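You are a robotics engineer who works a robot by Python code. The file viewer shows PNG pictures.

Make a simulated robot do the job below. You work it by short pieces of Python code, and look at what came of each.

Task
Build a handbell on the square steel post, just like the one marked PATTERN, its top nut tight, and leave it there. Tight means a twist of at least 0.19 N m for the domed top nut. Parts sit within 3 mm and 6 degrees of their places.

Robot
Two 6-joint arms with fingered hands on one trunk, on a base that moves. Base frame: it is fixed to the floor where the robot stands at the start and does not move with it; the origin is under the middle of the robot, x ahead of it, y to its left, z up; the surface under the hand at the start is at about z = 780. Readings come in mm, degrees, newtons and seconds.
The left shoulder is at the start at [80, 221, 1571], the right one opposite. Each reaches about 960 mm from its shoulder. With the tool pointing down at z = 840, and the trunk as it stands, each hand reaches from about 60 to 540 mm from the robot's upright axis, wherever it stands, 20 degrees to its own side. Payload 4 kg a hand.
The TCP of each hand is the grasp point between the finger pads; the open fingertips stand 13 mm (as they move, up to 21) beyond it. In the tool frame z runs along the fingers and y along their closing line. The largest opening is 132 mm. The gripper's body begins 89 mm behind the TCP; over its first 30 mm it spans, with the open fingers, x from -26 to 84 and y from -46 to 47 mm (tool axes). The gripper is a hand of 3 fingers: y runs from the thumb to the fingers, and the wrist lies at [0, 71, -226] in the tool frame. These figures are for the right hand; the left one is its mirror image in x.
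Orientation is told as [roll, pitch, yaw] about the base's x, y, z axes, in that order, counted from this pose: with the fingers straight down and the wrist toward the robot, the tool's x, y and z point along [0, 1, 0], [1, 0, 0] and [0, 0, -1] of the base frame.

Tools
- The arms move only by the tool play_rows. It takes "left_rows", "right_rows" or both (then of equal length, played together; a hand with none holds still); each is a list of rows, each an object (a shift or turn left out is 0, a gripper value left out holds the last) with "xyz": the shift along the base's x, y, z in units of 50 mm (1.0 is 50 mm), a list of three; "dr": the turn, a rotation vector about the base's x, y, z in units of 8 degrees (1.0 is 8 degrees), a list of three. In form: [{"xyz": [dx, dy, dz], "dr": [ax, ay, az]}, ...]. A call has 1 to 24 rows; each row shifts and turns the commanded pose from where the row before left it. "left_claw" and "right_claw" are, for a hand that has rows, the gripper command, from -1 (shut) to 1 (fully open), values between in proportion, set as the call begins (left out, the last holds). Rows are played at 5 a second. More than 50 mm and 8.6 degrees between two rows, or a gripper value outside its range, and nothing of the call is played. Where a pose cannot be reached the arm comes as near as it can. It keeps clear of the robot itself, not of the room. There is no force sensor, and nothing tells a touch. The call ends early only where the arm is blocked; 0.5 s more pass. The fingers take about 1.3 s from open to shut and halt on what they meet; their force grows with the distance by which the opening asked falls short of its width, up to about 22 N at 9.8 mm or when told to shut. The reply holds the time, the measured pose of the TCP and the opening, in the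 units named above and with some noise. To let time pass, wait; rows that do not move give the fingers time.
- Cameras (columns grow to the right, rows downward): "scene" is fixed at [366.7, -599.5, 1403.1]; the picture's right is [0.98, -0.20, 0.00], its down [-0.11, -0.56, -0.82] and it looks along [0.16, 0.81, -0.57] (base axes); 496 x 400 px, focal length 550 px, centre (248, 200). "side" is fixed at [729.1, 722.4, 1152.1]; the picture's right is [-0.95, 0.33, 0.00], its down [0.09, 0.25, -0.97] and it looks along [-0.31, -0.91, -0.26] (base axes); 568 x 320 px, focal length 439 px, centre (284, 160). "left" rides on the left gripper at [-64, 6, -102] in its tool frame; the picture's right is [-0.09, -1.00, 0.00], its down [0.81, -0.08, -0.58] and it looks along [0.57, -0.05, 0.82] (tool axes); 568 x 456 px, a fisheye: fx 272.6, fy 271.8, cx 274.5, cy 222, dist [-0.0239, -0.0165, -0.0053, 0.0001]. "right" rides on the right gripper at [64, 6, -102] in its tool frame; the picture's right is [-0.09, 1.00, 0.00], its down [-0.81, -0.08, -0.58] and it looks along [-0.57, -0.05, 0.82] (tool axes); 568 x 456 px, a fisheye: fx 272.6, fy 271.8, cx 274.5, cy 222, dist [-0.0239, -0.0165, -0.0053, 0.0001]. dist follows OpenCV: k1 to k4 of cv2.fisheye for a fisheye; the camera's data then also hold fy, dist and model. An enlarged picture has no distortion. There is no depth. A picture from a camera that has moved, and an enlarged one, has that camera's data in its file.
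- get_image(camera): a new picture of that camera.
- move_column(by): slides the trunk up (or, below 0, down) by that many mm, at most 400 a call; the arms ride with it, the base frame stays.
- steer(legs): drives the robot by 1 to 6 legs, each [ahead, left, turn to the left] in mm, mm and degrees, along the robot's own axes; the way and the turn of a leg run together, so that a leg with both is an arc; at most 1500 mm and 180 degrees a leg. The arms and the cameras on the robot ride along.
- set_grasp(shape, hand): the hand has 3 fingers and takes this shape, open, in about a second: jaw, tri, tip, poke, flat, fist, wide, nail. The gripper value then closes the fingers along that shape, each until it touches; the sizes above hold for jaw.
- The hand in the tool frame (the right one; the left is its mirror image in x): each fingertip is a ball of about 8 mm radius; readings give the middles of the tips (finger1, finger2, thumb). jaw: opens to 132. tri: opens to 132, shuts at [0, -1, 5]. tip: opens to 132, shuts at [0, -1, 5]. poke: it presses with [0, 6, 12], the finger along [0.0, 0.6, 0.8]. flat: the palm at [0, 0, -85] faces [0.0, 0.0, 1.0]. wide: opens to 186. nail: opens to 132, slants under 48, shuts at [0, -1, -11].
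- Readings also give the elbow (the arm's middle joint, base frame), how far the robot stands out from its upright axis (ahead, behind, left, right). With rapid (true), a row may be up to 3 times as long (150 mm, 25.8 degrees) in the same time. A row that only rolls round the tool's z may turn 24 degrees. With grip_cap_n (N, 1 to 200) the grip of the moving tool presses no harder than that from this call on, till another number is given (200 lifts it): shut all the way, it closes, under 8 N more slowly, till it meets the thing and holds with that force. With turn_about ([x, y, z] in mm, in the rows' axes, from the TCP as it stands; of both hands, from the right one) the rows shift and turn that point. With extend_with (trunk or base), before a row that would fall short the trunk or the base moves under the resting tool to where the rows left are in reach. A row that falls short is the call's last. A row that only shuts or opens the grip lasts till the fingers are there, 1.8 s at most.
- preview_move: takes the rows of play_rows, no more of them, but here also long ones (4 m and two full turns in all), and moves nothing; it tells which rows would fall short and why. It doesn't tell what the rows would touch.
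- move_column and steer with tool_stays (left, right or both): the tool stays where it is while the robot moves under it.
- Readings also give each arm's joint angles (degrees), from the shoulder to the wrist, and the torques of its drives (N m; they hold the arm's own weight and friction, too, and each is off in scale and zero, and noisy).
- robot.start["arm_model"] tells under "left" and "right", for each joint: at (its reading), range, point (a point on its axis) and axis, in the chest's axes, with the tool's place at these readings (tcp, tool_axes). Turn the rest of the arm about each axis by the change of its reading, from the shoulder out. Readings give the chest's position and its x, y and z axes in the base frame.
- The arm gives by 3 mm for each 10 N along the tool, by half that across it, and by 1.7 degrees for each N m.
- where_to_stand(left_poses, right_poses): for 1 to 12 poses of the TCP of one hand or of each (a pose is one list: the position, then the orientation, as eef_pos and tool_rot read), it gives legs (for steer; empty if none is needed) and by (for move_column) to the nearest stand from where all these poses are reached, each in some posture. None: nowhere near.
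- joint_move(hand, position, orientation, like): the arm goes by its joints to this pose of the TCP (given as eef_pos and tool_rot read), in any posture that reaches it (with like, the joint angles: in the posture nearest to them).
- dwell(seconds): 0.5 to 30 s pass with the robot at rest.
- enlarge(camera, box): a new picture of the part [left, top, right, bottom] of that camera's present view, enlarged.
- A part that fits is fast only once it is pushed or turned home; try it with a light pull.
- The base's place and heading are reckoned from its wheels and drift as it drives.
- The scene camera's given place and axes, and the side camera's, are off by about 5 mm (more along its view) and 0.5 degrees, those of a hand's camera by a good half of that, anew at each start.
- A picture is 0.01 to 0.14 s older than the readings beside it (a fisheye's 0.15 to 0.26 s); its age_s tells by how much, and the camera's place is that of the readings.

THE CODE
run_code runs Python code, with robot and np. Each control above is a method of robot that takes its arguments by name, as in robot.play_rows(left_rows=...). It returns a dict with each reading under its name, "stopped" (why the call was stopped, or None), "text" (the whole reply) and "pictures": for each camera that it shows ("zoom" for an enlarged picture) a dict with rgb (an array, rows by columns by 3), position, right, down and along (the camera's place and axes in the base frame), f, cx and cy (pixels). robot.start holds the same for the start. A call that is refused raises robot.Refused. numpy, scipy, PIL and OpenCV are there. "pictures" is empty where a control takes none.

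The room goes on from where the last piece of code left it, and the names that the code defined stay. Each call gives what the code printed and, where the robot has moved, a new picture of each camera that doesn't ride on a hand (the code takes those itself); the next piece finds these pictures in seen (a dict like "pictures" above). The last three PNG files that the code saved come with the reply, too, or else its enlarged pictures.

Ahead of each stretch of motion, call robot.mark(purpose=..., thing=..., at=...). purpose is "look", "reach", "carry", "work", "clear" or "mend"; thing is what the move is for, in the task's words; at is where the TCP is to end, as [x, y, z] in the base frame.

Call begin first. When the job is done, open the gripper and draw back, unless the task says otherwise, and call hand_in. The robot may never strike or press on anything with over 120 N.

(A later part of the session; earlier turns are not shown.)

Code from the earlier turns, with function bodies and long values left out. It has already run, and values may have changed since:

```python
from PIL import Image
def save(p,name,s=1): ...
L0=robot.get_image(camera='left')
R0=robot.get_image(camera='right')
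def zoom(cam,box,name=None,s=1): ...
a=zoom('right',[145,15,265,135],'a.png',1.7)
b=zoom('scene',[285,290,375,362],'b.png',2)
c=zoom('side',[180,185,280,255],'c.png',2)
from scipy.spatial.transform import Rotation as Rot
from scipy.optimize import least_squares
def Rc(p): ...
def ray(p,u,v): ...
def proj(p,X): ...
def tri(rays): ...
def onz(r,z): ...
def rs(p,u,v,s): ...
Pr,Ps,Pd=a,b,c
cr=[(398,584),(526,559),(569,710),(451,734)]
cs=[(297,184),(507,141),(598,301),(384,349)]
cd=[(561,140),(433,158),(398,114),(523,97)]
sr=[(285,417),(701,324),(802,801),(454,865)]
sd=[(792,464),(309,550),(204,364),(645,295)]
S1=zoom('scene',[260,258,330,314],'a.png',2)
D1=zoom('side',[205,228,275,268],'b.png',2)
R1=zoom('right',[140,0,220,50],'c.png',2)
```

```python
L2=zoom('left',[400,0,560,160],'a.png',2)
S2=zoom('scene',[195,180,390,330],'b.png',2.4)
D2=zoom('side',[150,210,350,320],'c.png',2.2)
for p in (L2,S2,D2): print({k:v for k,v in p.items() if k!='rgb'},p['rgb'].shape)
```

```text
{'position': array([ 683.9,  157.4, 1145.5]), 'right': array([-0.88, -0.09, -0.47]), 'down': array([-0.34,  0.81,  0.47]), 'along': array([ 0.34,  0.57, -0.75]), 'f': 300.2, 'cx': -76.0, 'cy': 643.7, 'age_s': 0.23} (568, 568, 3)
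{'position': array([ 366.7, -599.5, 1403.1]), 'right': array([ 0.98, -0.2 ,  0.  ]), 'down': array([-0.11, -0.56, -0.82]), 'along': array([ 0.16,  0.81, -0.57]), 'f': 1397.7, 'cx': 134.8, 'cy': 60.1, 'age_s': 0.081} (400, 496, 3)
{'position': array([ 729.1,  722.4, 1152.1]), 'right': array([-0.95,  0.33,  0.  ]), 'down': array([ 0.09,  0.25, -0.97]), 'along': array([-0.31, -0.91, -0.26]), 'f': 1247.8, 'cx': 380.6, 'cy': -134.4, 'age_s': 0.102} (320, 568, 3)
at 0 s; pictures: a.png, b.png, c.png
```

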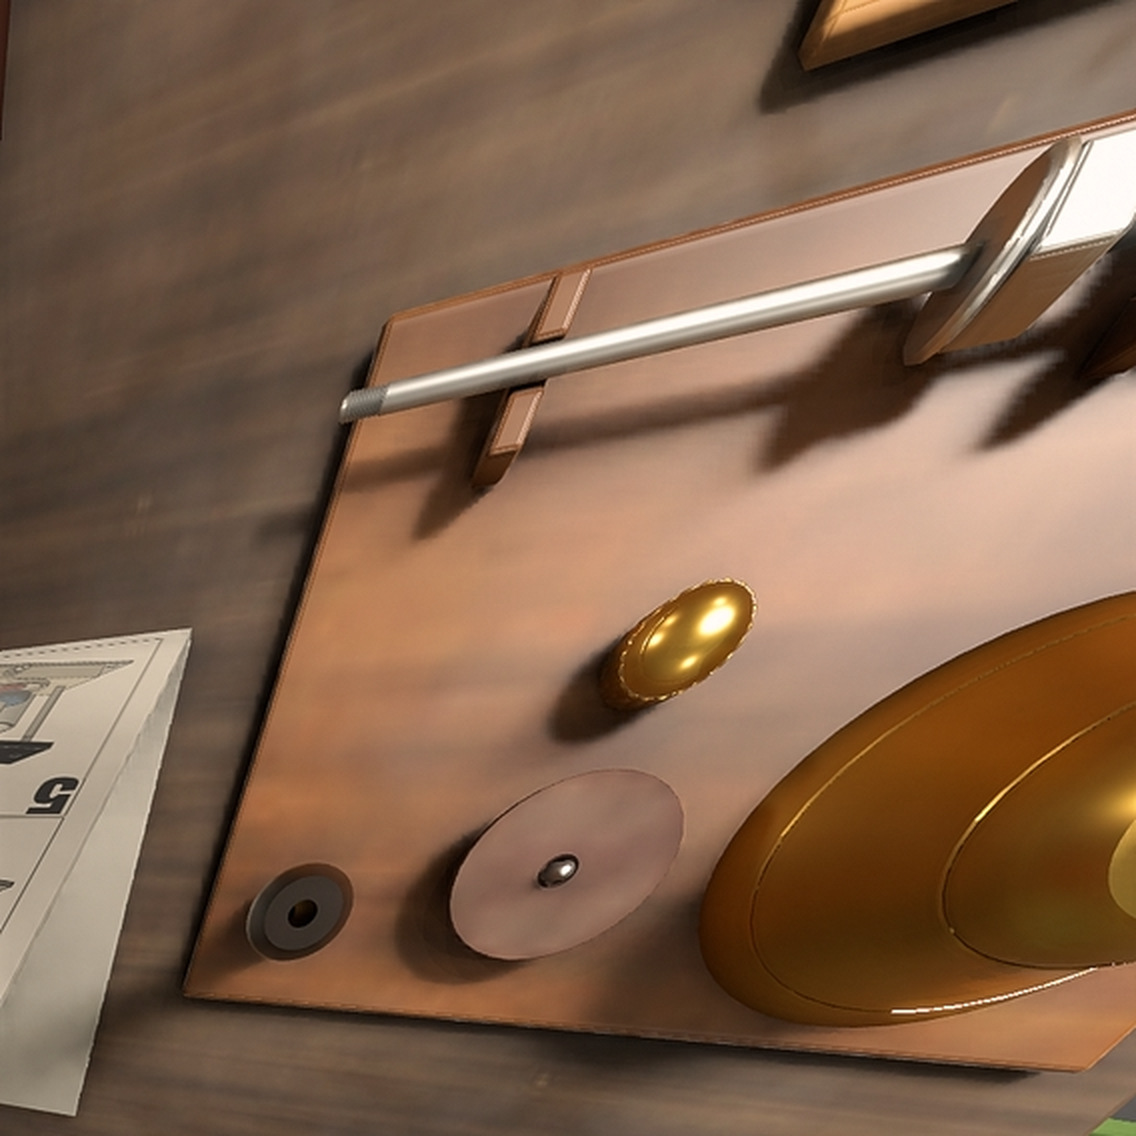

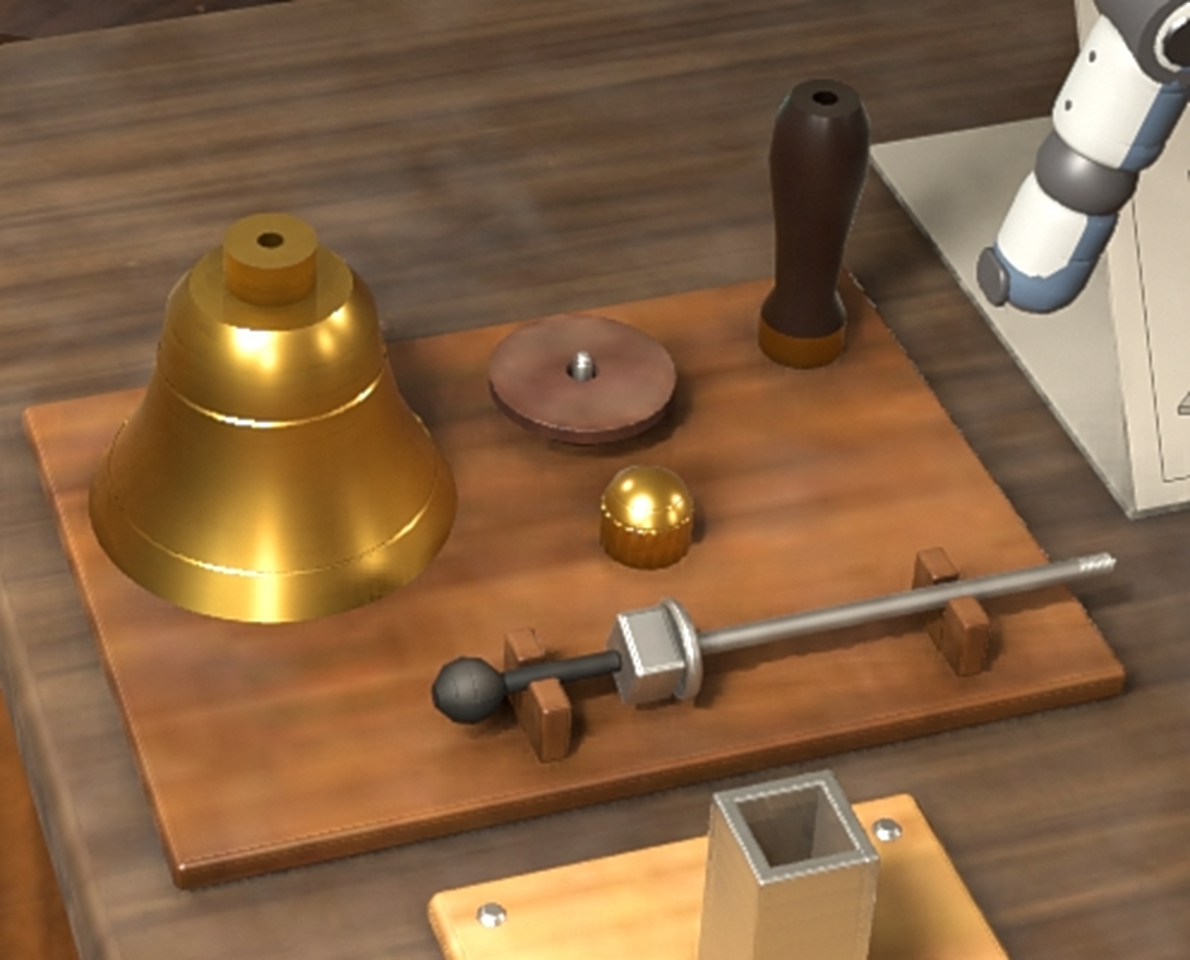

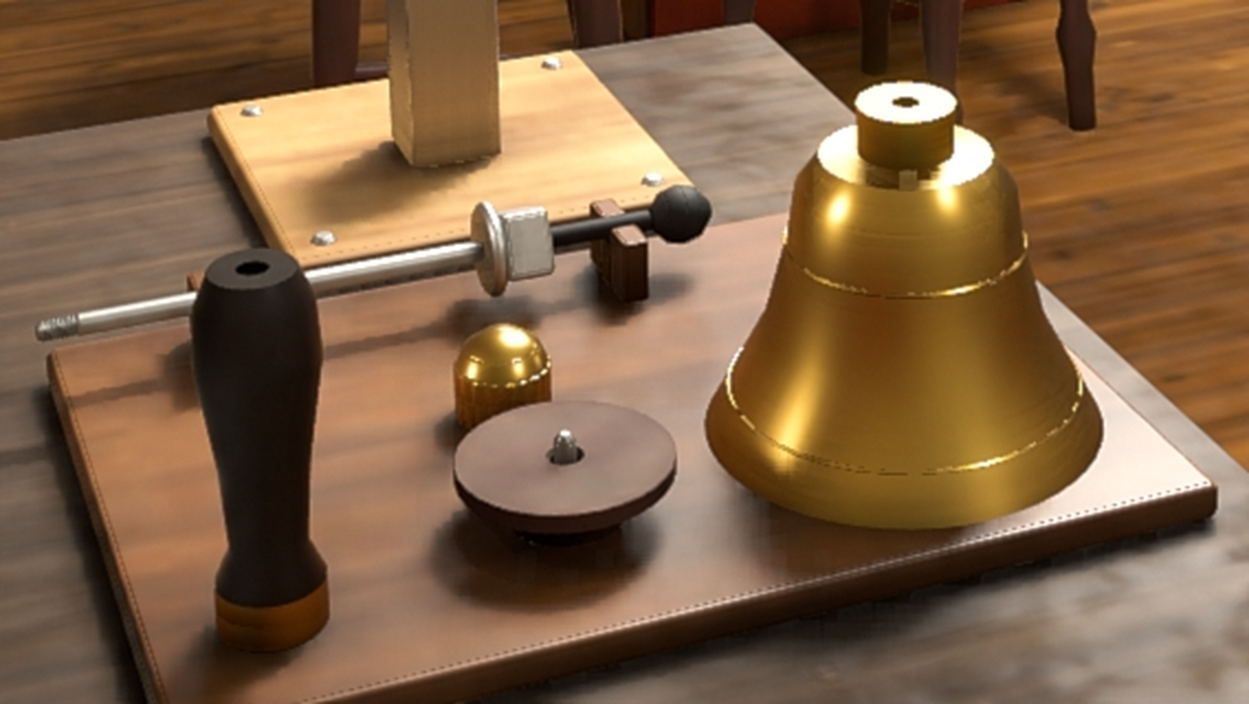

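```python
# observations: (name, cam key, picture, u, v, scale, sigma px of shown picture)
OBS=[]
def ob(name,key,p,u,v,s=1,sig=1.5): OBS.append((name,key,p,(u+0.5)/s-0.5,(v+0.5)/s-0.5,sig/s))
for i in range(4):
    ob(f'pc{i}','right',Pr,*cr[i],1.7,2); ob(f'pc{i}','scene',Ps,*cs[i],2,3); ob(f'pc{i}','side',Pd,*cd[i],2,3)
    ob(f'sc{i}','right',Pr,*sr[i],1.7); ob(f'sc{i}','side',Pd,*sd[i],2,2)
# screw heads (centre of flat top)
OBS=[o for o in OBS if not (o[0].startswith('sc') and o[1]=='side')]
for i,q in enumerate([(792,462),(309,548),(204,362),(645,293)]): ob(f'sc{i}','side',Pd,*q,2,2)
ob('sc1','scene',Ps,610,242,2,2); ob('sc0','scene',S2,491,912,2.4); ob('sc0','right',R1,530,1078,2,2)
ob('bell','scene',S2,270,240,2.4); ob('bell','side',D2,905,102,2.2)
ob('handle','scene',S2,825,98,2.4); ob('handle','side',D2,252,268,2.2); ob('handle','left',L2,302,913,2)
ob('peg','scene',S2,583,354,2.4,2); ob('peg','side',D2,565,432,2.2,2); ob('peg','left',L2,563,869,2,3)
ob('disc','scene',S2,582,371,2.4,2); ob('disc','side',D2,566,455,2.2,2); ob('disc','left',L2,558,871,2,2)
ob('ball','scene',S1,165,448,2,3); ob('ball','side',D1,873,218,2,3); ob('ball','right',R1,336,428,2,4)
ob('tip','scene',S2,1115,561,2.4,2); ob('tip','side',D2,35,331,2.2,2); ob('tip','left',L2,341,410,2,3)
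ob('thr','scene',S2,1080,567,2.4,2); ob('thr','side',D2,78,324,2.2,2); ob('thr','left',L2,385,400,2,2)
ob('nut','scene',S2,647,512,2.4,3); ob('nut','side',D2,503,368,2.2,3); ob('nut','left',L2,687,640,2,3)
def corr(p,key,C):
    q=dict(p); d=C[key]; R=Rc(p)
    q['position']=np.array(p['position'])+R.T@d[:3]
    R2=Rot.from_rotvec(np.radians(d[3:6])).as_matrix()@R
    q['right'],q['down'],q['along']=R2
    return q
KEYS=['scene','side','left','right']
PRI={'scene':[5,5,8,.5,.5,.5],'side':[5,5,8,.5,.5,.5],'left':[3,3,3,.3,.3,.3],'right':[3,3,3,.3,.3,.3]}
def ba(OBS):
    names=sorted(set(o[0] for o in OBS))
    X0=np.array([tri([ray(o[2],o[3],o[4]) for o in OBS if o[0]==n])[0] for n in names])
    def un(x): return {k:x[6*i:6*i+6] for i,k in enumerate(KEYS)},dict(zip(names,x[24:].reshape(-1,3)))
    def f(x):
        C,P=un(x); r=[C[k]/PRI[k] for k in KEYS]
        for n,k,p,u,v,s in OBS: r.append((proj(corr(p,k,C),P[n])[0]-[u,v])/s)
        return np.concatenate(r)
    s=least_squares(f,np.r_[np.zeros(24),X0.ravel()])
    C,P=un(s.x); return C,P,s
C,P,s=ba(OBS)
print(C); print(np.sqrt(np.mean(s.fun[24:]**2)))
for n in P: print(n,P[n])
```

```text
{'scene': array([-2.45, -0.99,  4.08, -0.47, -0.28, -0.28]), 'side': array([ 3.93,  0.15,  0.93, -0.23, -0.08,  0.04]), 'left': array([-0.92, -1.35,  1.48,  0.2 ,  0.07,  0.2 ]), 'right': array([ 0.43,  1.63, -0.59,  0.14,  0.14,  0.03])}
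0.3478841549289134
ball [528.23  14.97 803.03]
bell [497.9  118.87 876.07]
disc [591.78 135.88 803.55]
handle [666.01 156.22 874.82]
nut [594.72  78.39 798.04]
pc0 [561.06 -80.66 853.51]
pc1 [589.22 -78.86 853.44]
pc2 [ 591.13 -107.21  853.73]
pc3 [ 563.17 -109.39  853.65]
peg [591.95 135.88 809.73]
sc0 [520.07 -45.52 787.43]
sc1 [624.21 -37.86 787.22]
sc2 [ 632.08 -141.38  787.25]
sc3 [ 528.13 -149.01  787.16]
thr [699.16  26.92 803.28]
tip [710.03  27.72 803.12]
at 0 s; pictures: none, as the robot has not moved
```

```python
def cr_(p,key,u,v,s): return rs(corr(p,key,C),u,v,s)
ax=(P['tip']-P['ball']); Lr=np.linalg.norm(ax); ax/=Lr
ey=np.cross([0,0,1],ax); ey/=np.linalg.norm(ey); ez=np.cross(ax,ey)
def loc(X): return np.array([ax,ey,ez])@(X-P['ball'])
print(Lr,ax)
# block corners on ball-side face
print(loc(tri([cr_(S1,'scene',517,269,2),cr_(D1,'side',530,205,2),cr_(R1,'right',606,246,2)])[0]))
print(loc(tri([cr_(S1,'scene',563,410,2),cr_(R1,'right',695,472,2)])[0]))
print(loc(tri([cr_(S1,'scene',620,250,2),cr_(D1,'side',422,222,2),cr_(R1,'right',710,222,2)])[0]))
print(loc(tri([cr_(S1,'scene',664,392,2),cr_(R1,'right',788,446,2)])[0]))
from PIL import ImageDraw
def overlay(p,key,curves,name,s=2,col=(0,255,0),Cc=None):
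    q=corr(p,key,Cc or C); im=Image.fromarray(p['rgb']); im=im.resize((int(im.width*s),int(im.height*s)),Image.LANCZOS); d=ImageDraw.Draw(im)
    for cv in curves:
        uv=(proj(q,np.array(cv))+0.5)*s-0.5
        if len(uv)==1: d.ellipse([uv[0,0]-2,uv[0,1]-2,uv[0,0]+2,uv[0,1]+2],outline=col)
        else: d.line([tuple(x) for x in uv],fill=col,width=1)
    im.save(name)
def circ(c,r,n=(0,0,1)):
    n=np.array(n,float); n/=np.linalg.norm(n); a=np.cross(n,[1,0.3,0.2]); a/=np.linalg.norm(a); b=np.cross(n,a)
    t=np.linspace(0,2*np.pi,60); return np.array(c)+r*(np.outer(np.cos(t),a)+np.outer(np.sin(t),b))
def at(n,z): return np.r_[P[n][:2],z]
cur=[circ(at('bell',876),11.5),circ(at('bell',862),11.5),circ(at('bell',862),20),circ(at('bell',786),48),circ(at('bell',876),3.4),
 circ(at('disc',803.5),25),circ(at('disc',799.5),25),circ(at('handle',874.8),9.5),circ(at('handle',874.8),3.4),circ(at('handle',860),13.5),circ(at('handle',786),12),
 circ(at('nut',786),12),circ(at('nut',798),12),[at('nut',808)]]
overlay(S2,'scene',cur,'a.png',2.4); overlay(D2,'side',cur,'b.png',2.2)
```

```text
182.2464159357751 [1.   0.07 0.  ]
[42.01  4.78 11.54]
[ 42.45 -11.83   5.29]
[54.25  4.53 11.58]
[ 54.32 -11.55   4.77]
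at 0 s; pictures: a.png, b.png
```

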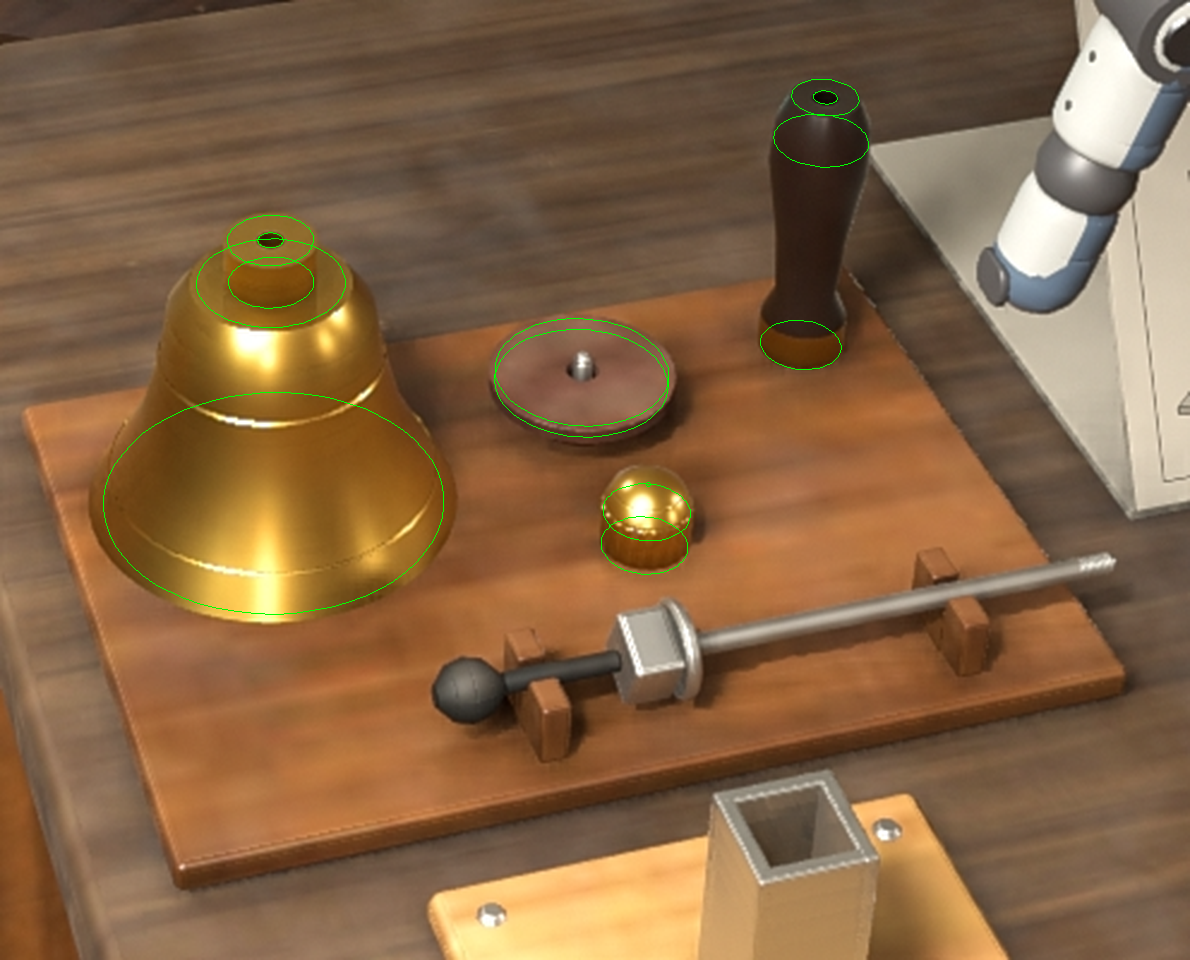

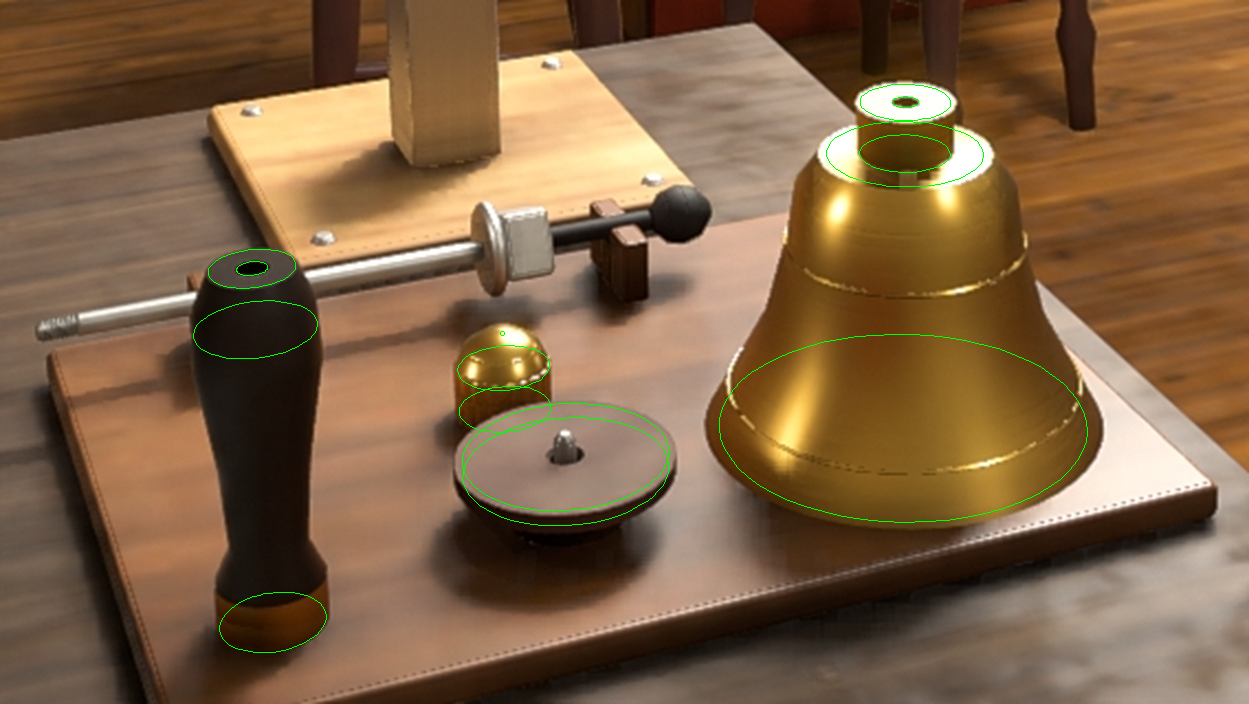

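```python
AM=robot.start['arm_model']
R0m=np.array([[0,1,0],[1,0,0],[0,0,-1.]]).T
def rpy2R(r): return Rot.from_euler('xyz',r,degrees=True).as_matrix()@R0m
def R2rpy(R): return Rot.from_matrix(R@R0m.T).as_euler('xyz',degrees=True)
def fk(h,q,pts=False):
    m=AM[h]; R=np.eye(3); t=np.zeros(3); PP=[]
    for i in range(7):
        p=np.array(m['point'][i]); PP.append(R@p+t)
        if i==2: continue
        a=np.array(m['axis'][i]); a=a/np.linalg.norm(a)
        Ri=Rot.from_rotvec(a*np.radians(q[i]-m['at'][i])).as_matrix()
        t=t+R@(p-Ri@p); R=R@Ri
    X=R@np.array(m['tcp'])+t; T=R@np.array(m['tool_axes']).T
    return (X,T,PP) if pts else (X,T)
IDX=[0,1,3,4,5,6]
def ik(h,X,T,chest,q0=None):
    m=AM[h]; q0=np.array(m['at'] if q0 is None else q0,float)
    lo=np.array(m['range'])[IDX,0]; hi=np.array(m['range'])[IDX,1]
    def f(x):
        q=np.zeros(7); q[IDX]=x; x_,T_=fk(h,q)
        return np.r_[x_+chest-X,200*Rot.from_matrix(T_@T.T).as_rotvec()]
    s=least_squares(f,np.clip(q0[IDX],lo+.01,hi-.01),bounds=(lo,hi),max_nfev=60)
    q=np.zeros(7); q[IDX]=s.x
    return q,np.linalg.norm(s.fun)
print(R2rpy(np.array(AM['left']['tool_axes']).T))
for h in ('left','right'):
    X,T,PP=fk(h,AM[h]['at'],True); print(h,np.linalg.norm(PP[3]-PP[1]),np.linalg.norm(PP[5]-PP[3]), T.T@(PP[5]-X))
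import time
t0=time.time()
for dz in (0,-100,-200):
  ch=np.array([7.7,0,1567+dz])
  print('dz',dz)
  for h,nm,X in [('right','rod',(618,21,803)),('right','nut',(595,78,798)),('right','top',(576,-94,990)),('left','bell',(498,119,850)),('left','disc',(592,136,805)),('left','handle',(666,156,860)),('left','hi',(576,-94,1075)),('left','lo',(576,-94,870))]:
    ok=[]
    q=None
    for yaw in range(-180,181,30):
        q,e=ik(h,np.array(X,float),rpy2R([0,0,yaw]),ch,[0,40,0,50,0,-70,(yaw if h=='left' else -yaw)*0.9])
        if e<1: ok.append((yaw,int(q[3]),int(q[5])))
    print(h,nm,ok)
print(time.time()-t0)
```

```text
[  0.02 -29.04  -0.01]
left 376.8884848333788 344.111391848628 [  -0.04   70.71 -225.64]
right 376.8989917736581 344.02659780894845 [   0.02   70.66 -225.68]
dz 0
right rod []
right nut []
right top [(-150, 88, -60), (-120, 84, -72), (-90, 76, -89), (-60, 67, -105), (90, 67, -105), (120, 77, -89), (150, 84, -72), (180, 88, -60)]
left bell [(-180, 76, -38), (-150, 72, -54), (-120, 65, -73), (-90, 56, -90), (-60, 47, -100), (-30, 40, -105), (0, 40, -105), (30, 46, -101), (60, 55, -91), (90, 65, -75), (120, 72, -56), (150, 76, -39)]
left disc [(-180, 40, -22), (-150, 31, -37), (120, 23, -42), (150, 38, -27)]
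left handle [(-180, 34, -25), (-150, 22, -36), (150, 30, -31)]
left hi [(-180, 81, -73), (-150, 74, -87), (-120, 63, -102), (30, 52, -114), (60, 65, -100), (90, 75, -84), (120, 82, -71)]
left lo [(-180, 34, -38), (120, 36, -36)]
dz -100
right rod [(-150, 51, -37), (-120, 45, -47), (-90, 28, -61), (150, 37, -56), (180, 48, -42)]
right nut [(-120, 43, -42), (-90, 25, -55), (150, 25, -56), (180, 43, -42)]
right top [(-150, 102, -76), (-120, 98, -86), (-90, 90, -101), (120, 91, -101), (150, 98, -85), (180, 102, -75)]
left bell [(-180, 97, -55), (-150, 93, -69), (-120, 87, -87), (-90, 80, -105), (60, 79, -106), (90, 87, -89), (120, 93, -70), (150, 96, -56)]
left disc [(-180, 71, -44), (-150, 67, -56), (-120, 58, -73), (-90, 46, -88), (-60, 27, -96), (30, 12, -93), (60, 40, -92), (90, 54, -79), (120, 64, -62), (150, 70, -47)]
left handle [(-180, 65, -48), (-150, 61, -57), (-120, 50, -73), (-90, 31, -85), (90, 41, -81), (120, 56, -66), (150, 64, -52)]
left hi [(-180, 91, -87), (-150, 84, -98), (-120, 74, -113), (60, 76, -111), (90, 86, -96), (120, 92, -85)]
left lo [(-180, 65, -58), (-150, 55, -73), (-120, 39, -87), (60, 43, -85), (90, 57, -70), (120, 66, -55)]
dz -200
right rod [(-150, 73, -55), (-120, 69, -64), (-90, 60, -79), (-60, 46, -93), (-30, 23, -101), (90, 34, -100), (120, 52, -88), (150, 64, -73), (180, 72, -59)]
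right nut [(-120, 68, -60), (-90, 60, -74), (-60, 45, -89), (-30, 18, -96), (90, 17, -95), (120, 45, -89), (150, 59, -75), (180, 68, -60)]
right top [(-150, 111, -91), (-120, 107, -99), (-90, 99, -112), (120, 100, -112), (150, 107, -99), (180, 111, -91)]
left bell [(-180, 112, -71), (-150, 108, -83), (-120, 102, -100), (90, 102, -101), (120, 108, -84), (150, 112, -72)]
left disc [(-180, 90, -61), (-150, 86, -71), (-120, 79, -87), (-90, 70, -104), (60, 66, -109), (90, 76, -94), (120, 84, -77), (150, 89, -63)]
left handle [(-180, 82, -65), (-150, 78, -72), (-120, 70, -87), (-90, 58, -102), (-60, 44, -114), (60, 50, -110), (90, 63, -96), (120, 74, -80), (150, 80, -68)]
left hi [(-180, 97, -99), (-150, 90, -108), (90, 91, -106), (120, 97, -98)]
left lo [(-180, 81, -73), (-150, 73, -86), (-120, 62, -102), (30, 51, -113), (60, 64, -99), (90, 75, -84), (120, 82, -71)]
18.07999277114868
at 0 s; pictures: none, as the robot has not moved
```

```python
a=zoom('side',[30,0,290,180],'a.png',2)
b=zoom('scene',[280,0,496,260],'b.png',2.4)
```

```text
at 0 s; pictures: a.png, b.png
```

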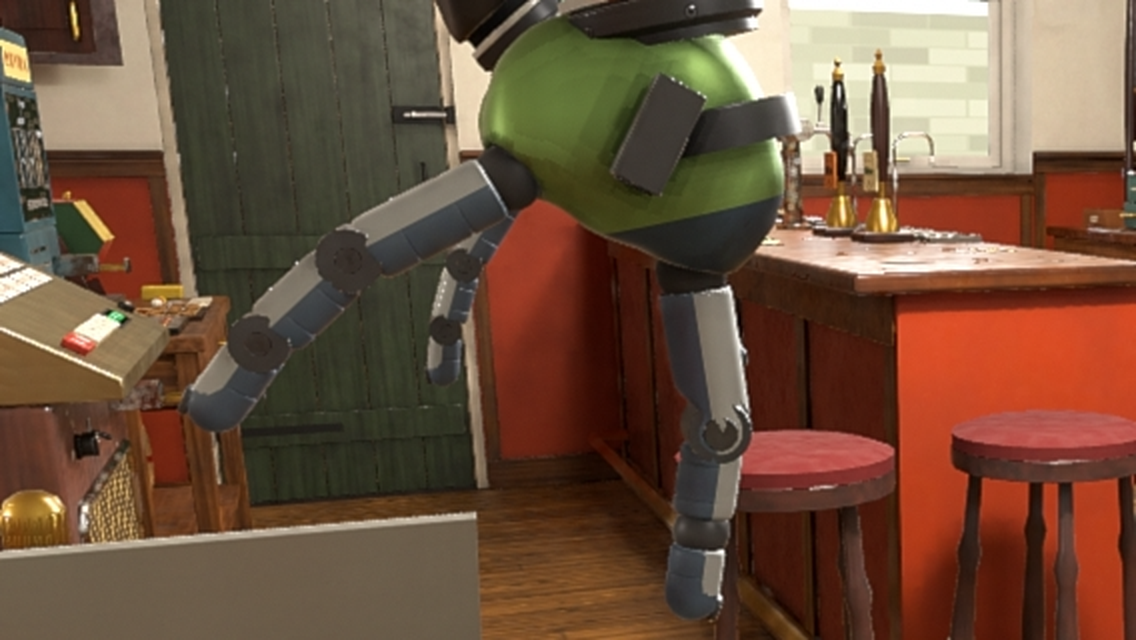

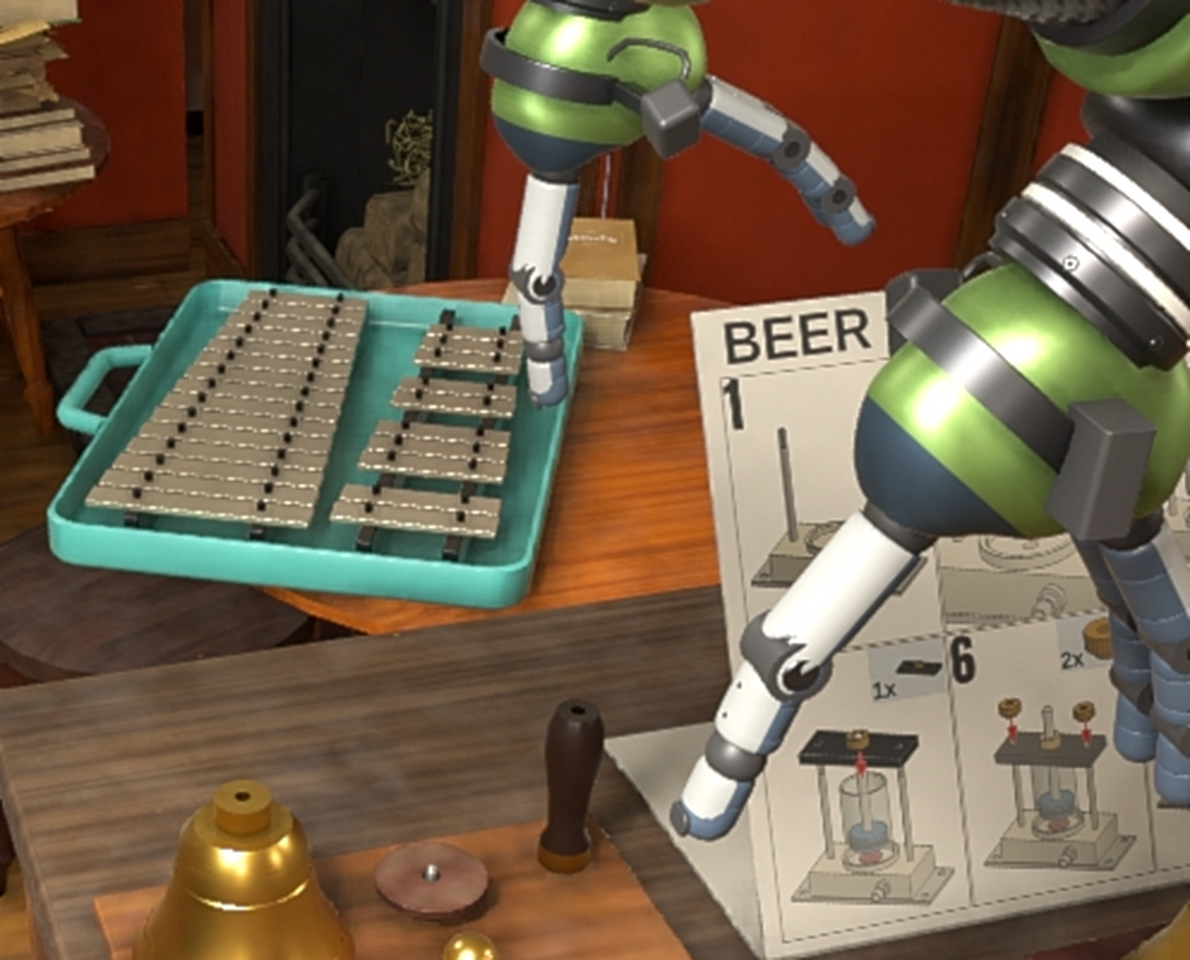

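```python
Dh,Sh=a,b
st=robot.start
def pose(r,h): return np.array(r[h+'_eef_pos'],float),rpy2R(r[h+'_tool_rot'])
def toolray(r,X,T,mir=False):
    o=T.T@(r[0]-X); d=T.T@r[1]
    if mir: o=o*[-1,1,1]; d=d*[-1,1,1]
    return o,d
XL,TL=pose(st,'left'); XR,TR=pose(st,'right')
for ql,qr in [((660,73),(1150,425)),((706,97),(1098,428)),((660,195),(1072,540)),((612,172),(1125,540))]:
    print(tri([toolray(cr_(Dh,'side',*ql,2),XL,TL,True),toolray(cr_(Sh,'scene',*qr,2.4),XR,TR)]))
Lf=L0['pictures']['left']; Rf=R0['pictures']['right']
print('card top',tri([cr_(Sh,'scene',693,313,2.4),cr_(Lf,'left',580,403,2),cr_(Dh,'side',476,514,2)]))
print('card foot',onz(cr_(S2,'scene',1130,517,2.4),780),onz(cr_(S2,'scene',872,148,2.4),780))
print('pattern base',onz(cr_(Rf,'right',805,148,2),785),onz(cr_(Rf,'right',880,75,2),830))
print('table corners',onz(cr_(Rf,'right',273,303,2),780), onz(cr_(Lf,'left',1032,572,2),780))
# bell profile from the side view silhouettes
def prof(p,key,n,pts,s):
    for u,v in pts:
        o,d=cr_(p,key,u,v,s); c=P[n][:2]; t=((c-o[:2])@d[:2])/(d[:2]@d[:2]); X=o+t*d
        print(n,round(np.linalg.norm(X[:2]-c),1),round(X[2],1),end=' | ')
    print()
prof(D2,'side','bell',[(818,148),(797,180),(791,200),(784,240),(775,275),(765,305),(740,350),(706,420)],2.2)
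prof(D2,'side','handle',[(207,268),(195,295),(190,325),(193,370),(203,420),(220,500),(228,550),(216,585)],2.2)
```

```text
(array([ -45.62,    2.86, -132.7 ]), array([1.91, 1.91]))
(array([ -45.14,  -11.01, -133.09]), array([2.03, 2.03]))
(array([ -46.52,  -11.28, -102.85]), array([2.3, 2.3]))
(array([ -48.02,    2.95, -102.16]), array([2.4, 2.4]))
card top (array([ 726.82,  220.45, 1042.57]), array([1.12, 1.09, 0.52]))
card foot [734.7   68.51 780.  ] [725.34 259.62 780.  ]
pattern base [ 851.44 -102.5   785.  ] [890.89 -37.99 830.  ]
table corners [ 443.58 -186.2   780.  ] [396.64 377.04 780.  ]
bell 22.1 863.5 | bell 27.5 854.8 | bell 29.1 849.3 | bell 30.9 838.2 | bell 33.2 828.5 | bell 35.9 820.1 | bell 42.4 807.7 | bell 51.4 788.1 | 
handle 9.7 876.1 | handle 12.6 870.0 | handle 14.1 862.9 | handle 14.1 851.9 | handle 12.7 839.3 | handle 10.1 818.9 | handle 9.0 806.0 | handle 12.2 797.5 |
at 0 s; pictures: none, as the robot has not moved
```

```python
from scipy.spatial.transform import Slerp
from scipy.interpolate import CubicSpline, PchipInterpolator
print(L0.keys())
def mkpath(way,n=None,vmax=40,wmax=7.5,ease=True,ts=None):
    # way: list of (X,T); smooth path, returns list of poses (n+1)
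    Xs=np.array([w[0] for w in way],float); Rs=Rot.from_matrix(np.array([w[1] for w in way]))
    seg=np.array([max(np.linalg.norm(Xs[i+1]-Xs[i])/vmax,np.degrees((Rs[i+1]*Rs[i].inv()).magnitude())/wmax,1e-3) for i in range(len(way)-1)])
    t=np.r_[0,np.cumsum(seg)] if ts is None else np.array(ts,float)
    if n is None: n=int(np.ceil(seg.sum()*(1.25 if ease else 1)))+(1 if ease else 0)
    u=np.linspace(0,1,n+1)
    if ease and n>2:
        w=np.minimum(1,np.minimum(np.arange(n)+0.7,np.arange(n)[::-1]+0.6)/2.2); u=np.r_[0,np.cumsum(w)]/w.sum()
    tt=np.clip(u*t[-1],0,t[-1])
    Xi=PchipInterpolator(t,Xs)(tt); Ri=Slerp(t,Rs)(tt).as_matrix()
    return list(zip(Xi,Ri))
def torows(ps):
    return [{'xyz':[float(v) for v in (ps[i+1][0]-ps[i][0])/50],'dr':[float(v) for v in np.degrees(Rot.from_matrix(ps[i+1][1]@ps[i][1].T).as_rotvec())/8]} for i in range(len(ps)-1)]
def rowmax(rows): return max(np.linalg.norm(r['xyz'])*50 for r in rows),max(np.linalg.norm(r['dr'])*8 for r in rows),len(rows)
def simpath(h,ps,chest,q):
    for X,T in ps:
        q,e=ik(h,X,T,chest,q); print(X.round(0),R2rpy(T).round(0),q.round(0),round(e,1))
    return q
def PO(x,r): return np.array(x,float),rpy2R(r)
last=robot.start
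grip_s=90
G=P['ball']+ax*grip_s; print(G)
pr=mkpath([pose(last,'right'),PO([G[0],G[1],803+130+45],[0,0,-86])],n=22)
pl=mkpath([pose(last,'left'),PO([630,200,1075],[0,-22,-45]),PO([498,119,877+130+55],[0,0,-145])],n=22,ts=[0,1,3.05])
rr,rl=torows(pr),torows(pl); print(rowmax(rr),rowmax(rl))
ch=np.array([7.7,0,1567.])
qr=simpath('right',pr[::3]+pr[-1:],ch,AM['right']['at']); ql=simpath('left',pl[::2],ch,AM['left']['at'])
print(robot.preview_move(left_rows=rl,right_rows=rr)['text'])
```

```text
dict_keys(['stopped', 'text', 'taken', 'pictures'])
[618.01  21.27 803.07]
(np.float64(9.348395052158574), np.float64(4.280552302252512), 22) (np.float64(17.195669826216932), np.float64(7.535357537690017), 22)
[ 668. -144. 1052.] [0. 0. 0.] [  -7.   60.    0.   12.    5. -112.    7.] 1.3
[ 663. -127. 1044.] [-0.  0. -9.] [  -7.   60.    0.   12.   11. -111.   16.] 0.2
[ 655. -102. 1033.] [ -0.   0. -22.] [  -8.   63.    0.    2.   19. -101.   28.] 1.1
[ 648.  -78. 1022.] [ -0.   0. -35.] [ -9.  62.   0.   2.  27. -96.  39.] 5.7
[ 640.  -53. 1011.] [ -0.   0. -47.] [-11.  61.   0.   2.  33. -90.  50.] 11.5
[ 633.  -28. 1000.] [ -0.   0. -60.] [-12.  60.   0.   2.  39. -82.  61.] 17.9
[625.  -3. 989.] [ -0.   0. -73.] [-15.  58.   0.   2.  43. -74.  71.] 24.6
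[619.  19. 979.] [ -0.   0. -85.] [-17.  57.   0.   2.  45. -66.  80.] 30.2
[618.  21. 978.] [  0.   0. -86.] [-17.  57.   0.   2.  46. -65.  81.] 30.7
[ 729.  220. 1053.] [ -0. -28.   0.] [  -0.   37.    0.   58.    0. -107.    0.] 0.0
[ 711.  218. 1058.] [  0. -27.  -8.] [   0.   34.    0.   63.   -2. -110.   -8.] 0.0
[ 679.  212. 1067.] [  1. -25. -21.] [   0.   30.    0.   72.   -6. -115.  -23.] 3.0
[ 650.  206. 1073.] [  0. -23. -35.] [   0.   26.    0.   79.  -11. -115.  -39.] 14.0
[ 624.  198. 1075.] [  1. -21. -49.] [  -1.   23.    0.   84.  -16. -115.  -54.] 15.0
[ 600.  189. 1075.] [  3. -18. -64.] [  -4.   20.    0.   89.  -22. -115.  -68.] 5.5
[ 578.  179. 1075.] [  5. -15. -79.] [  -6.   17.    0.   93.  -27. -113.  -81.] 0.0
[ 556.  168. 1074.] [  5. -11. -94.] [ -10.   14.    0.   98.  -31. -108.  -93.] 0.0
[ 537.  155. 1072.] [   5.   -8. -109.] [ -13.   10.    0.  102.  -32. -103. -104.] 0.0
[ 520.  142. 1069.] [   3.   -4. -123.] [ -16.    7.    0.  106.  -33.  -97. -114.] 0.0
[ 505.  127. 1065.] [   1.   -1. -138.] [ -20.    4.    0.  109.  -33.  -91. -124.] 0.0
[ 498.  119. 1062.] [   0.    0. -145.] [ -22.    2.    0.  110.  -32.  -88. -129.] 0.0
left hand would fall short: row 5, 6, 7 (row 5: joint 5 at its end (1 is at the shoulder); short by 16.0 mm and 6.0 degrees; another posture of the arm reaches the last pose; with extend_with the robot looks for a place from which the rows are in reach)
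left fingertips at the last pose, as now bent (base frame): [[428.0, 87.0, 1058.0], [442.0, 67.0, 1058.0], [557.0, 162.0, 1059.0]]
right fingertips at the last pose, as now bent (base frame): [[630.0, -53.0, 975.0], [606.0, -55.0, 975.0], [608.0, 95.0, 975.0]]
at 0 s; pictures: scene, side
```

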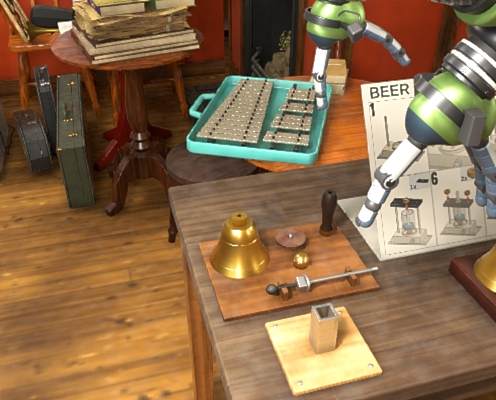

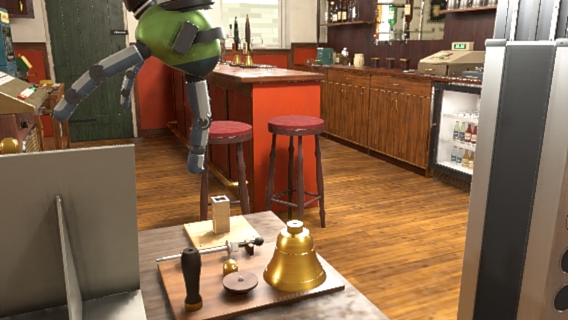

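```python
for h in AM: AM[h]['range'][3][0]=14.0
pr=mkpath([pose(last,'right'),PO([G[0],G[1],803+130+45],[0,0,-86])],n=22)
pl=mkpath([pose(last,'left'),PO([630,200,1062],[8,-30,-48]),PO([498,119,877+130+55],[0,0,-145])],n=22,ts=[0,1,3.0])
rr,rl=torows(pr),torows(pl); print(rowmax(rr),rowmax(rl))
qr=simpath('right',pr[::3]+pr[-1:],ch,[-6,50,0,35,5,-110,7]); ql=simpath('left',pl[::2],ch,AM['left']['at'])
for X,T in pl[:9]: print((X+T@[12,74,5]).round(0),(X+T@[-12,74,5]).round(0),(X+T@[0,-75,4]).round(0))
print(robot.preview_move(left_rows=rl,right_rows=rr)['text'])
# the carry of the rod, trunk 130 lower
ch2=np.array([7.7,0,1437.])
Tg=rpy2R([0,0,-86]); 
Tp=Rot.from_euler('z',4-21.8,degrees=True).as_matrix()@Rot.from_euler('y',-90,degrees=True).as_matrix()@Rot.from_euler('z',-4,degrees=True).as_matrix()@Tg
print(Tp)
pc=mkpath([(G,Tg),(G+[0,0,50],Tg),(np.array([576,-94,975.]),Tp),(np.array([576,-94,886.]),Tp)])
q=simpath('right',pc,ch2,qr)
```

```text
(np.float64(9.348395052158574), np.float64(4.280552302252512), 22) (np.float64(16.340251589734255), np.float64(7.663270033257457), 22)
[ 668. -144. 1052.] [0. 0. 0.] [  -7.   59.    0.   14.    5. -113.    7.] 1.4
[ 663. -127. 1044.] [-0.  0. -9.] [  -7.   59.    0.   14.   11. -112.   17.] 0.3
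[ 655. -102. 1033.] [ -0.   0. -22.] [  -8.   52.    0.   25.   20. -112.   32.] 0.0
[ 648.  -78. 1022.] [ -0.   0. -35.] [  -9.   47.    0.   33.   28. -109.   46.] 0.0
[ 640.  -53. 1011.] [ -0.   0. -47.] [ -11.   43.    0.   39.   34. -104.   60.] 0.0
[ 633.  -28. 1000.] [ -0.   0. -60.] [-13.  39.   0.  45.  38. -96.  73.] 0.0
[625.  -3. 989.] [ -0.   0. -73.] [-15.  35.   0.  50.  40. -87.  85.] 0.0
[619.  19. 979.] [ -0.   0. -85.] [-17.  32.   0.  53.  40. -79.  96.] 0.0
[618.  21. 978.] [  0.   0. -86.] [-18.  32.   0.  54.  40. -78.  98.] 0.0
[ 729.  220. 1053.] [ -0. -28.   0.] [  -0.   37.    0.   58.    0. -107.    0.] 0.0
[ 712.  218. 1055.] [  1. -29.  -8.] [  -0.   33.    0.   65.   -2. -109.   -7.] 0.0
[ 680.  213. 1059.] [  3. -30. -22.] [  -0.   27.    0.   76.   -7. -111.  -22.] 0.0
[ 651.  206. 1061.] [  6. -30. -36.] [  -0.   22.    0.   84.  -10. -111.  -36.] 0.0
[ 625.  198. 1062.] [  9. -29. -51.] [  -1.   18.    0.   90.  -14. -109.  -50.] 0.0
[ 602.  190. 1062.] [ 11. -24. -67.] [  -3.   15.    0.   94.  -19. -108.  -64.] 0.0
[ 579.  180. 1062.] [ 12. -19. -81.] [  -5.   13.    0.   98.  -24. -105.  -77.] 0.0
[ 558.  168. 1062.] [ 11. -14. -96.] [  -8.   10.    0.  101.  -27. -102.  -90.] 0.0
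[ 538.  156. 1062.] [   9.   -9. -110.] [ -12.    8.    0.  104.  -30.  -98. -102.] 0.0
[ 520.  142. 1062.] [   6.   -5. -124.] [ -16.    5.    0.  107.  -32.  -94. -113.] 0.0
[ 505.  127. 1062.] [   2.   -1. -138.] [ -20.    3.    0.  109.  -32.  -90. -124.] 0.0
[ 498.  119. 1062.] [   0.    0. -145.] [ -22.    2.    0.  110.  -32.  -88. -129.] 0.0
[ 797.  233. 1084.] [ 797.  209. 1084.] [ 665.  220. 1014.]
[ 792.  229. 1085.] [ 791.  205. 1085.] [ 660.  222. 1014.]
[ 779.  221. 1087.] [ 777.  197. 1087.] [ 649.  227. 1015.]
[ 763.  210. 1090.] [ 757.  187. 1089.] [ 634.  232. 1016.]
[ 746.  199. 1092.] [ 738.  177. 1091.] [ 622.  236. 1018.]
[ 729.  188. 1094.] [ 718.  167. 1092.] [ 610.  240. 1019.]
[ 711.  177. 1095.] [ 698.  157. 1093.] [ 601.  244. 1020.]
[ 694.  166. 1096.] [ 678.  148. 1093.] [ 592.  246. 1021.]
[ 677.  155. 1095.] [ 659.  139. 1092.] [ 586.  248. 1022.]
every row is in reach
left fingertips at the last pose, as now bent (base frame): [[428.0, 87.0, 1059.0], [442.0, 67.0, 1059.0], [557.0, 163.0, 1059.0]]
right fingertips at the last pose, as now bent (base frame): [[630.0, -53.0, 975.0], [606.0, -55.0, 975.0], [608.0, 95.0, 975.0]]
[[ 0.   -0.31  0.95]
 [-0.   -0.95 -0.31]
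 [ 1.    0.   -0.  ]]
[618.  21. 803.] [  0.   0. -86.] [-18.  35.   0.  40.  42. -70.  91.] 0.0
[618.  21. 815.] [  0.   0. -86.] [-18.  34.   0.  44.  41. -72.  93.] 0.0
[618.  21. 843.] [  0.   0. -86.] [-18.  32.   0.  52.  40. -77.  97.] 0.0
[618.  21. 862.] [  3.  -1. -87.] [-18.  28.   0.  61.  38. -78.  99.] 0.0
[617.  18. 877.] [  9.  -2. -88.] [-19.  24.   0.  71.  35. -76. 101.] 0.0
[615.  12. 890.] [ 15.  -3. -89.] [-20.  19.   0.  79.  32. -74. 101.] 0.0
[612.   4. 903.] [ 21.  -3. -91.] [-21.  15.   0.  86.  29. -71. 101.] 0.0
[609.  -5. 915.] [ 28.  -4. -92.] [-21.  11.   0.  92.  26. -68. 100.] 0.0
[605. -15. 926.] [ 34.  -4. -94.] [-22.   7.   0.  97.  23. -63.  99.] 0.0
[601. -26. 936.] [ 40.  -4. -95.] [-22.   3.   0. 101.  21. -58.  98.] 0.0
[596. -38. 944.] [ 46.  -5. -97.] [-23.  -1.   0. 104.  18. -52.  97.] 0.0
[592. -49. 952.] [ 52.  -4. -99.] [-23.  -4.   0. 106.  16. -45.  95.] 0.0
[588. -61. 959.] [  58.   -4. -100.] [-24.  -7.   0. 107.  14. -38.  94.] 0.0
[585. -71. 964.] [  64.   -4. -102.] [-24. -10.   0. 107.  11. -30.  92.] 0.0
[581. -79. 969.] [  70.   -3. -103.] [-25. -12.   0. 106.   8. -21.  92.] 0.0
[579. -87. 972.] [  76.   -2. -105.] [-25. -13.   0. 103.   3. -13.  95.] 0.0
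[577. -92. 974.] [  82.   -1. -106.] [-26. -14.   0. 100. -26.  -4. 120.] 0.0
[576. -94. 975.] [  88.   -0. -107.] [-26. -13.   0.  96.  34.   7.  57.] 0.0
[576. -94. 965.] [  90.    0. -108.] [-27. -12.   0.  92.  24.  11.  66.] 0.0
[576. -94. 929.] [  90.    0. -108.] [-27. -10.   0.  84.  16.  17.  75.] 0.0
[576. -94. 897.] [  90.    0. -108.] [-27.  -8.   0.  76.  12.  22.  79.] 0.0
[576. -94. 886.] [  90.    0. -108.] [-27.  -7.   0.  73.  11.  25.  80.] 0.0
at 0 s; pictures: scene, side
```

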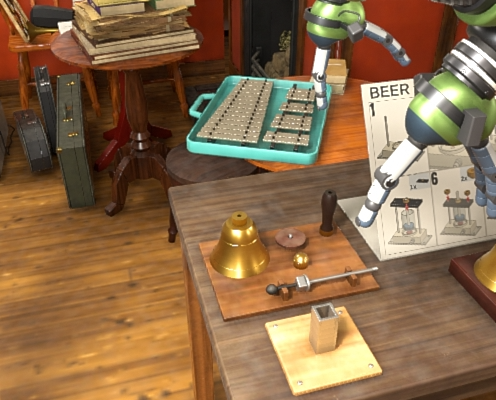

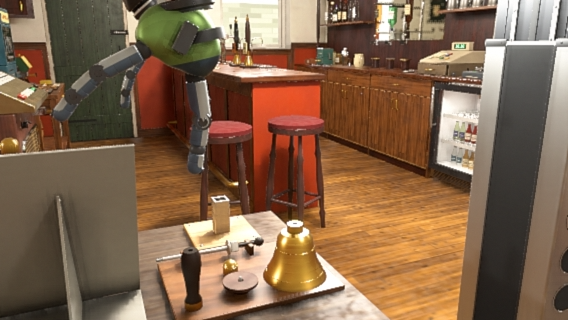

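```python
def claw(mm): return float(np.clip(2*mm/132-1,-1,1))
def show(r,h=None):
    global last; last=r
    print('t',r['time'],'stopped',r['stopped'],'chest',r['chest position'],'base',r['robot x, y, heading'])
    for k in ([h] if h else ['left','right']):
        print(k,r[k+'_eef_pos'],r[k+'_tool_rot'],'gap',r[k+'_finger_gap'],r[k+'_fingertips'],'\n   q',r[k+'_joint angles'],'tau',r[k+'_joint torques'])
robot.mark(purpose='reach',thing='clapper rod',at=[618,21,805])
r=robot.play_rows(left_rows=rl,right_rows=rr,right_claw=claw(36)); show(r); print(r['pictures'].keys())
H1=r
Ra=robot.get_image(camera='right')['pictures']['right']; La=robot.get_image(camera='left')['pictures']['left']
save(Ra,'a.png',2); save(La,'b.png',2)
```

```text
t 5.8 stopped None chest [4.1, 0.1, 1571.6] base [1.6, 1.1, -0.1]
left [495.0, 119.9, 1063.1] [0.1, -0.3, -145.4] gap 131.6 [[-12.3, 74.4, 4.6], [11.2, 74.0, 4.7], [-0.6, -75.3, 3.4]] 
   q [-21.8, 2.0, 0.0, 110.1, -32.3, -87.6, -129.3] tau [0.08, 9.4, -0.15, 7.39, -0.35, 0.3, -0.07]
right [613.7, 19.0, 980.0] [-0.2, -0.3, -86.0] gap 35.1 [[11.6, 26.3, 4.8], [-12.6, 25.4, 5.0], [0.0, -27.1, 3.7]] 
   q [-17.7, 30.6, 0.0, 55.6, 39.3, -78.3, 98.1] tau [0.0, 26.62, 0.1, 6.06, 0.63, -0.08, 0.07]
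dict_keys([])
at 6 s; pictures: scene, side, a.png, b.png
```

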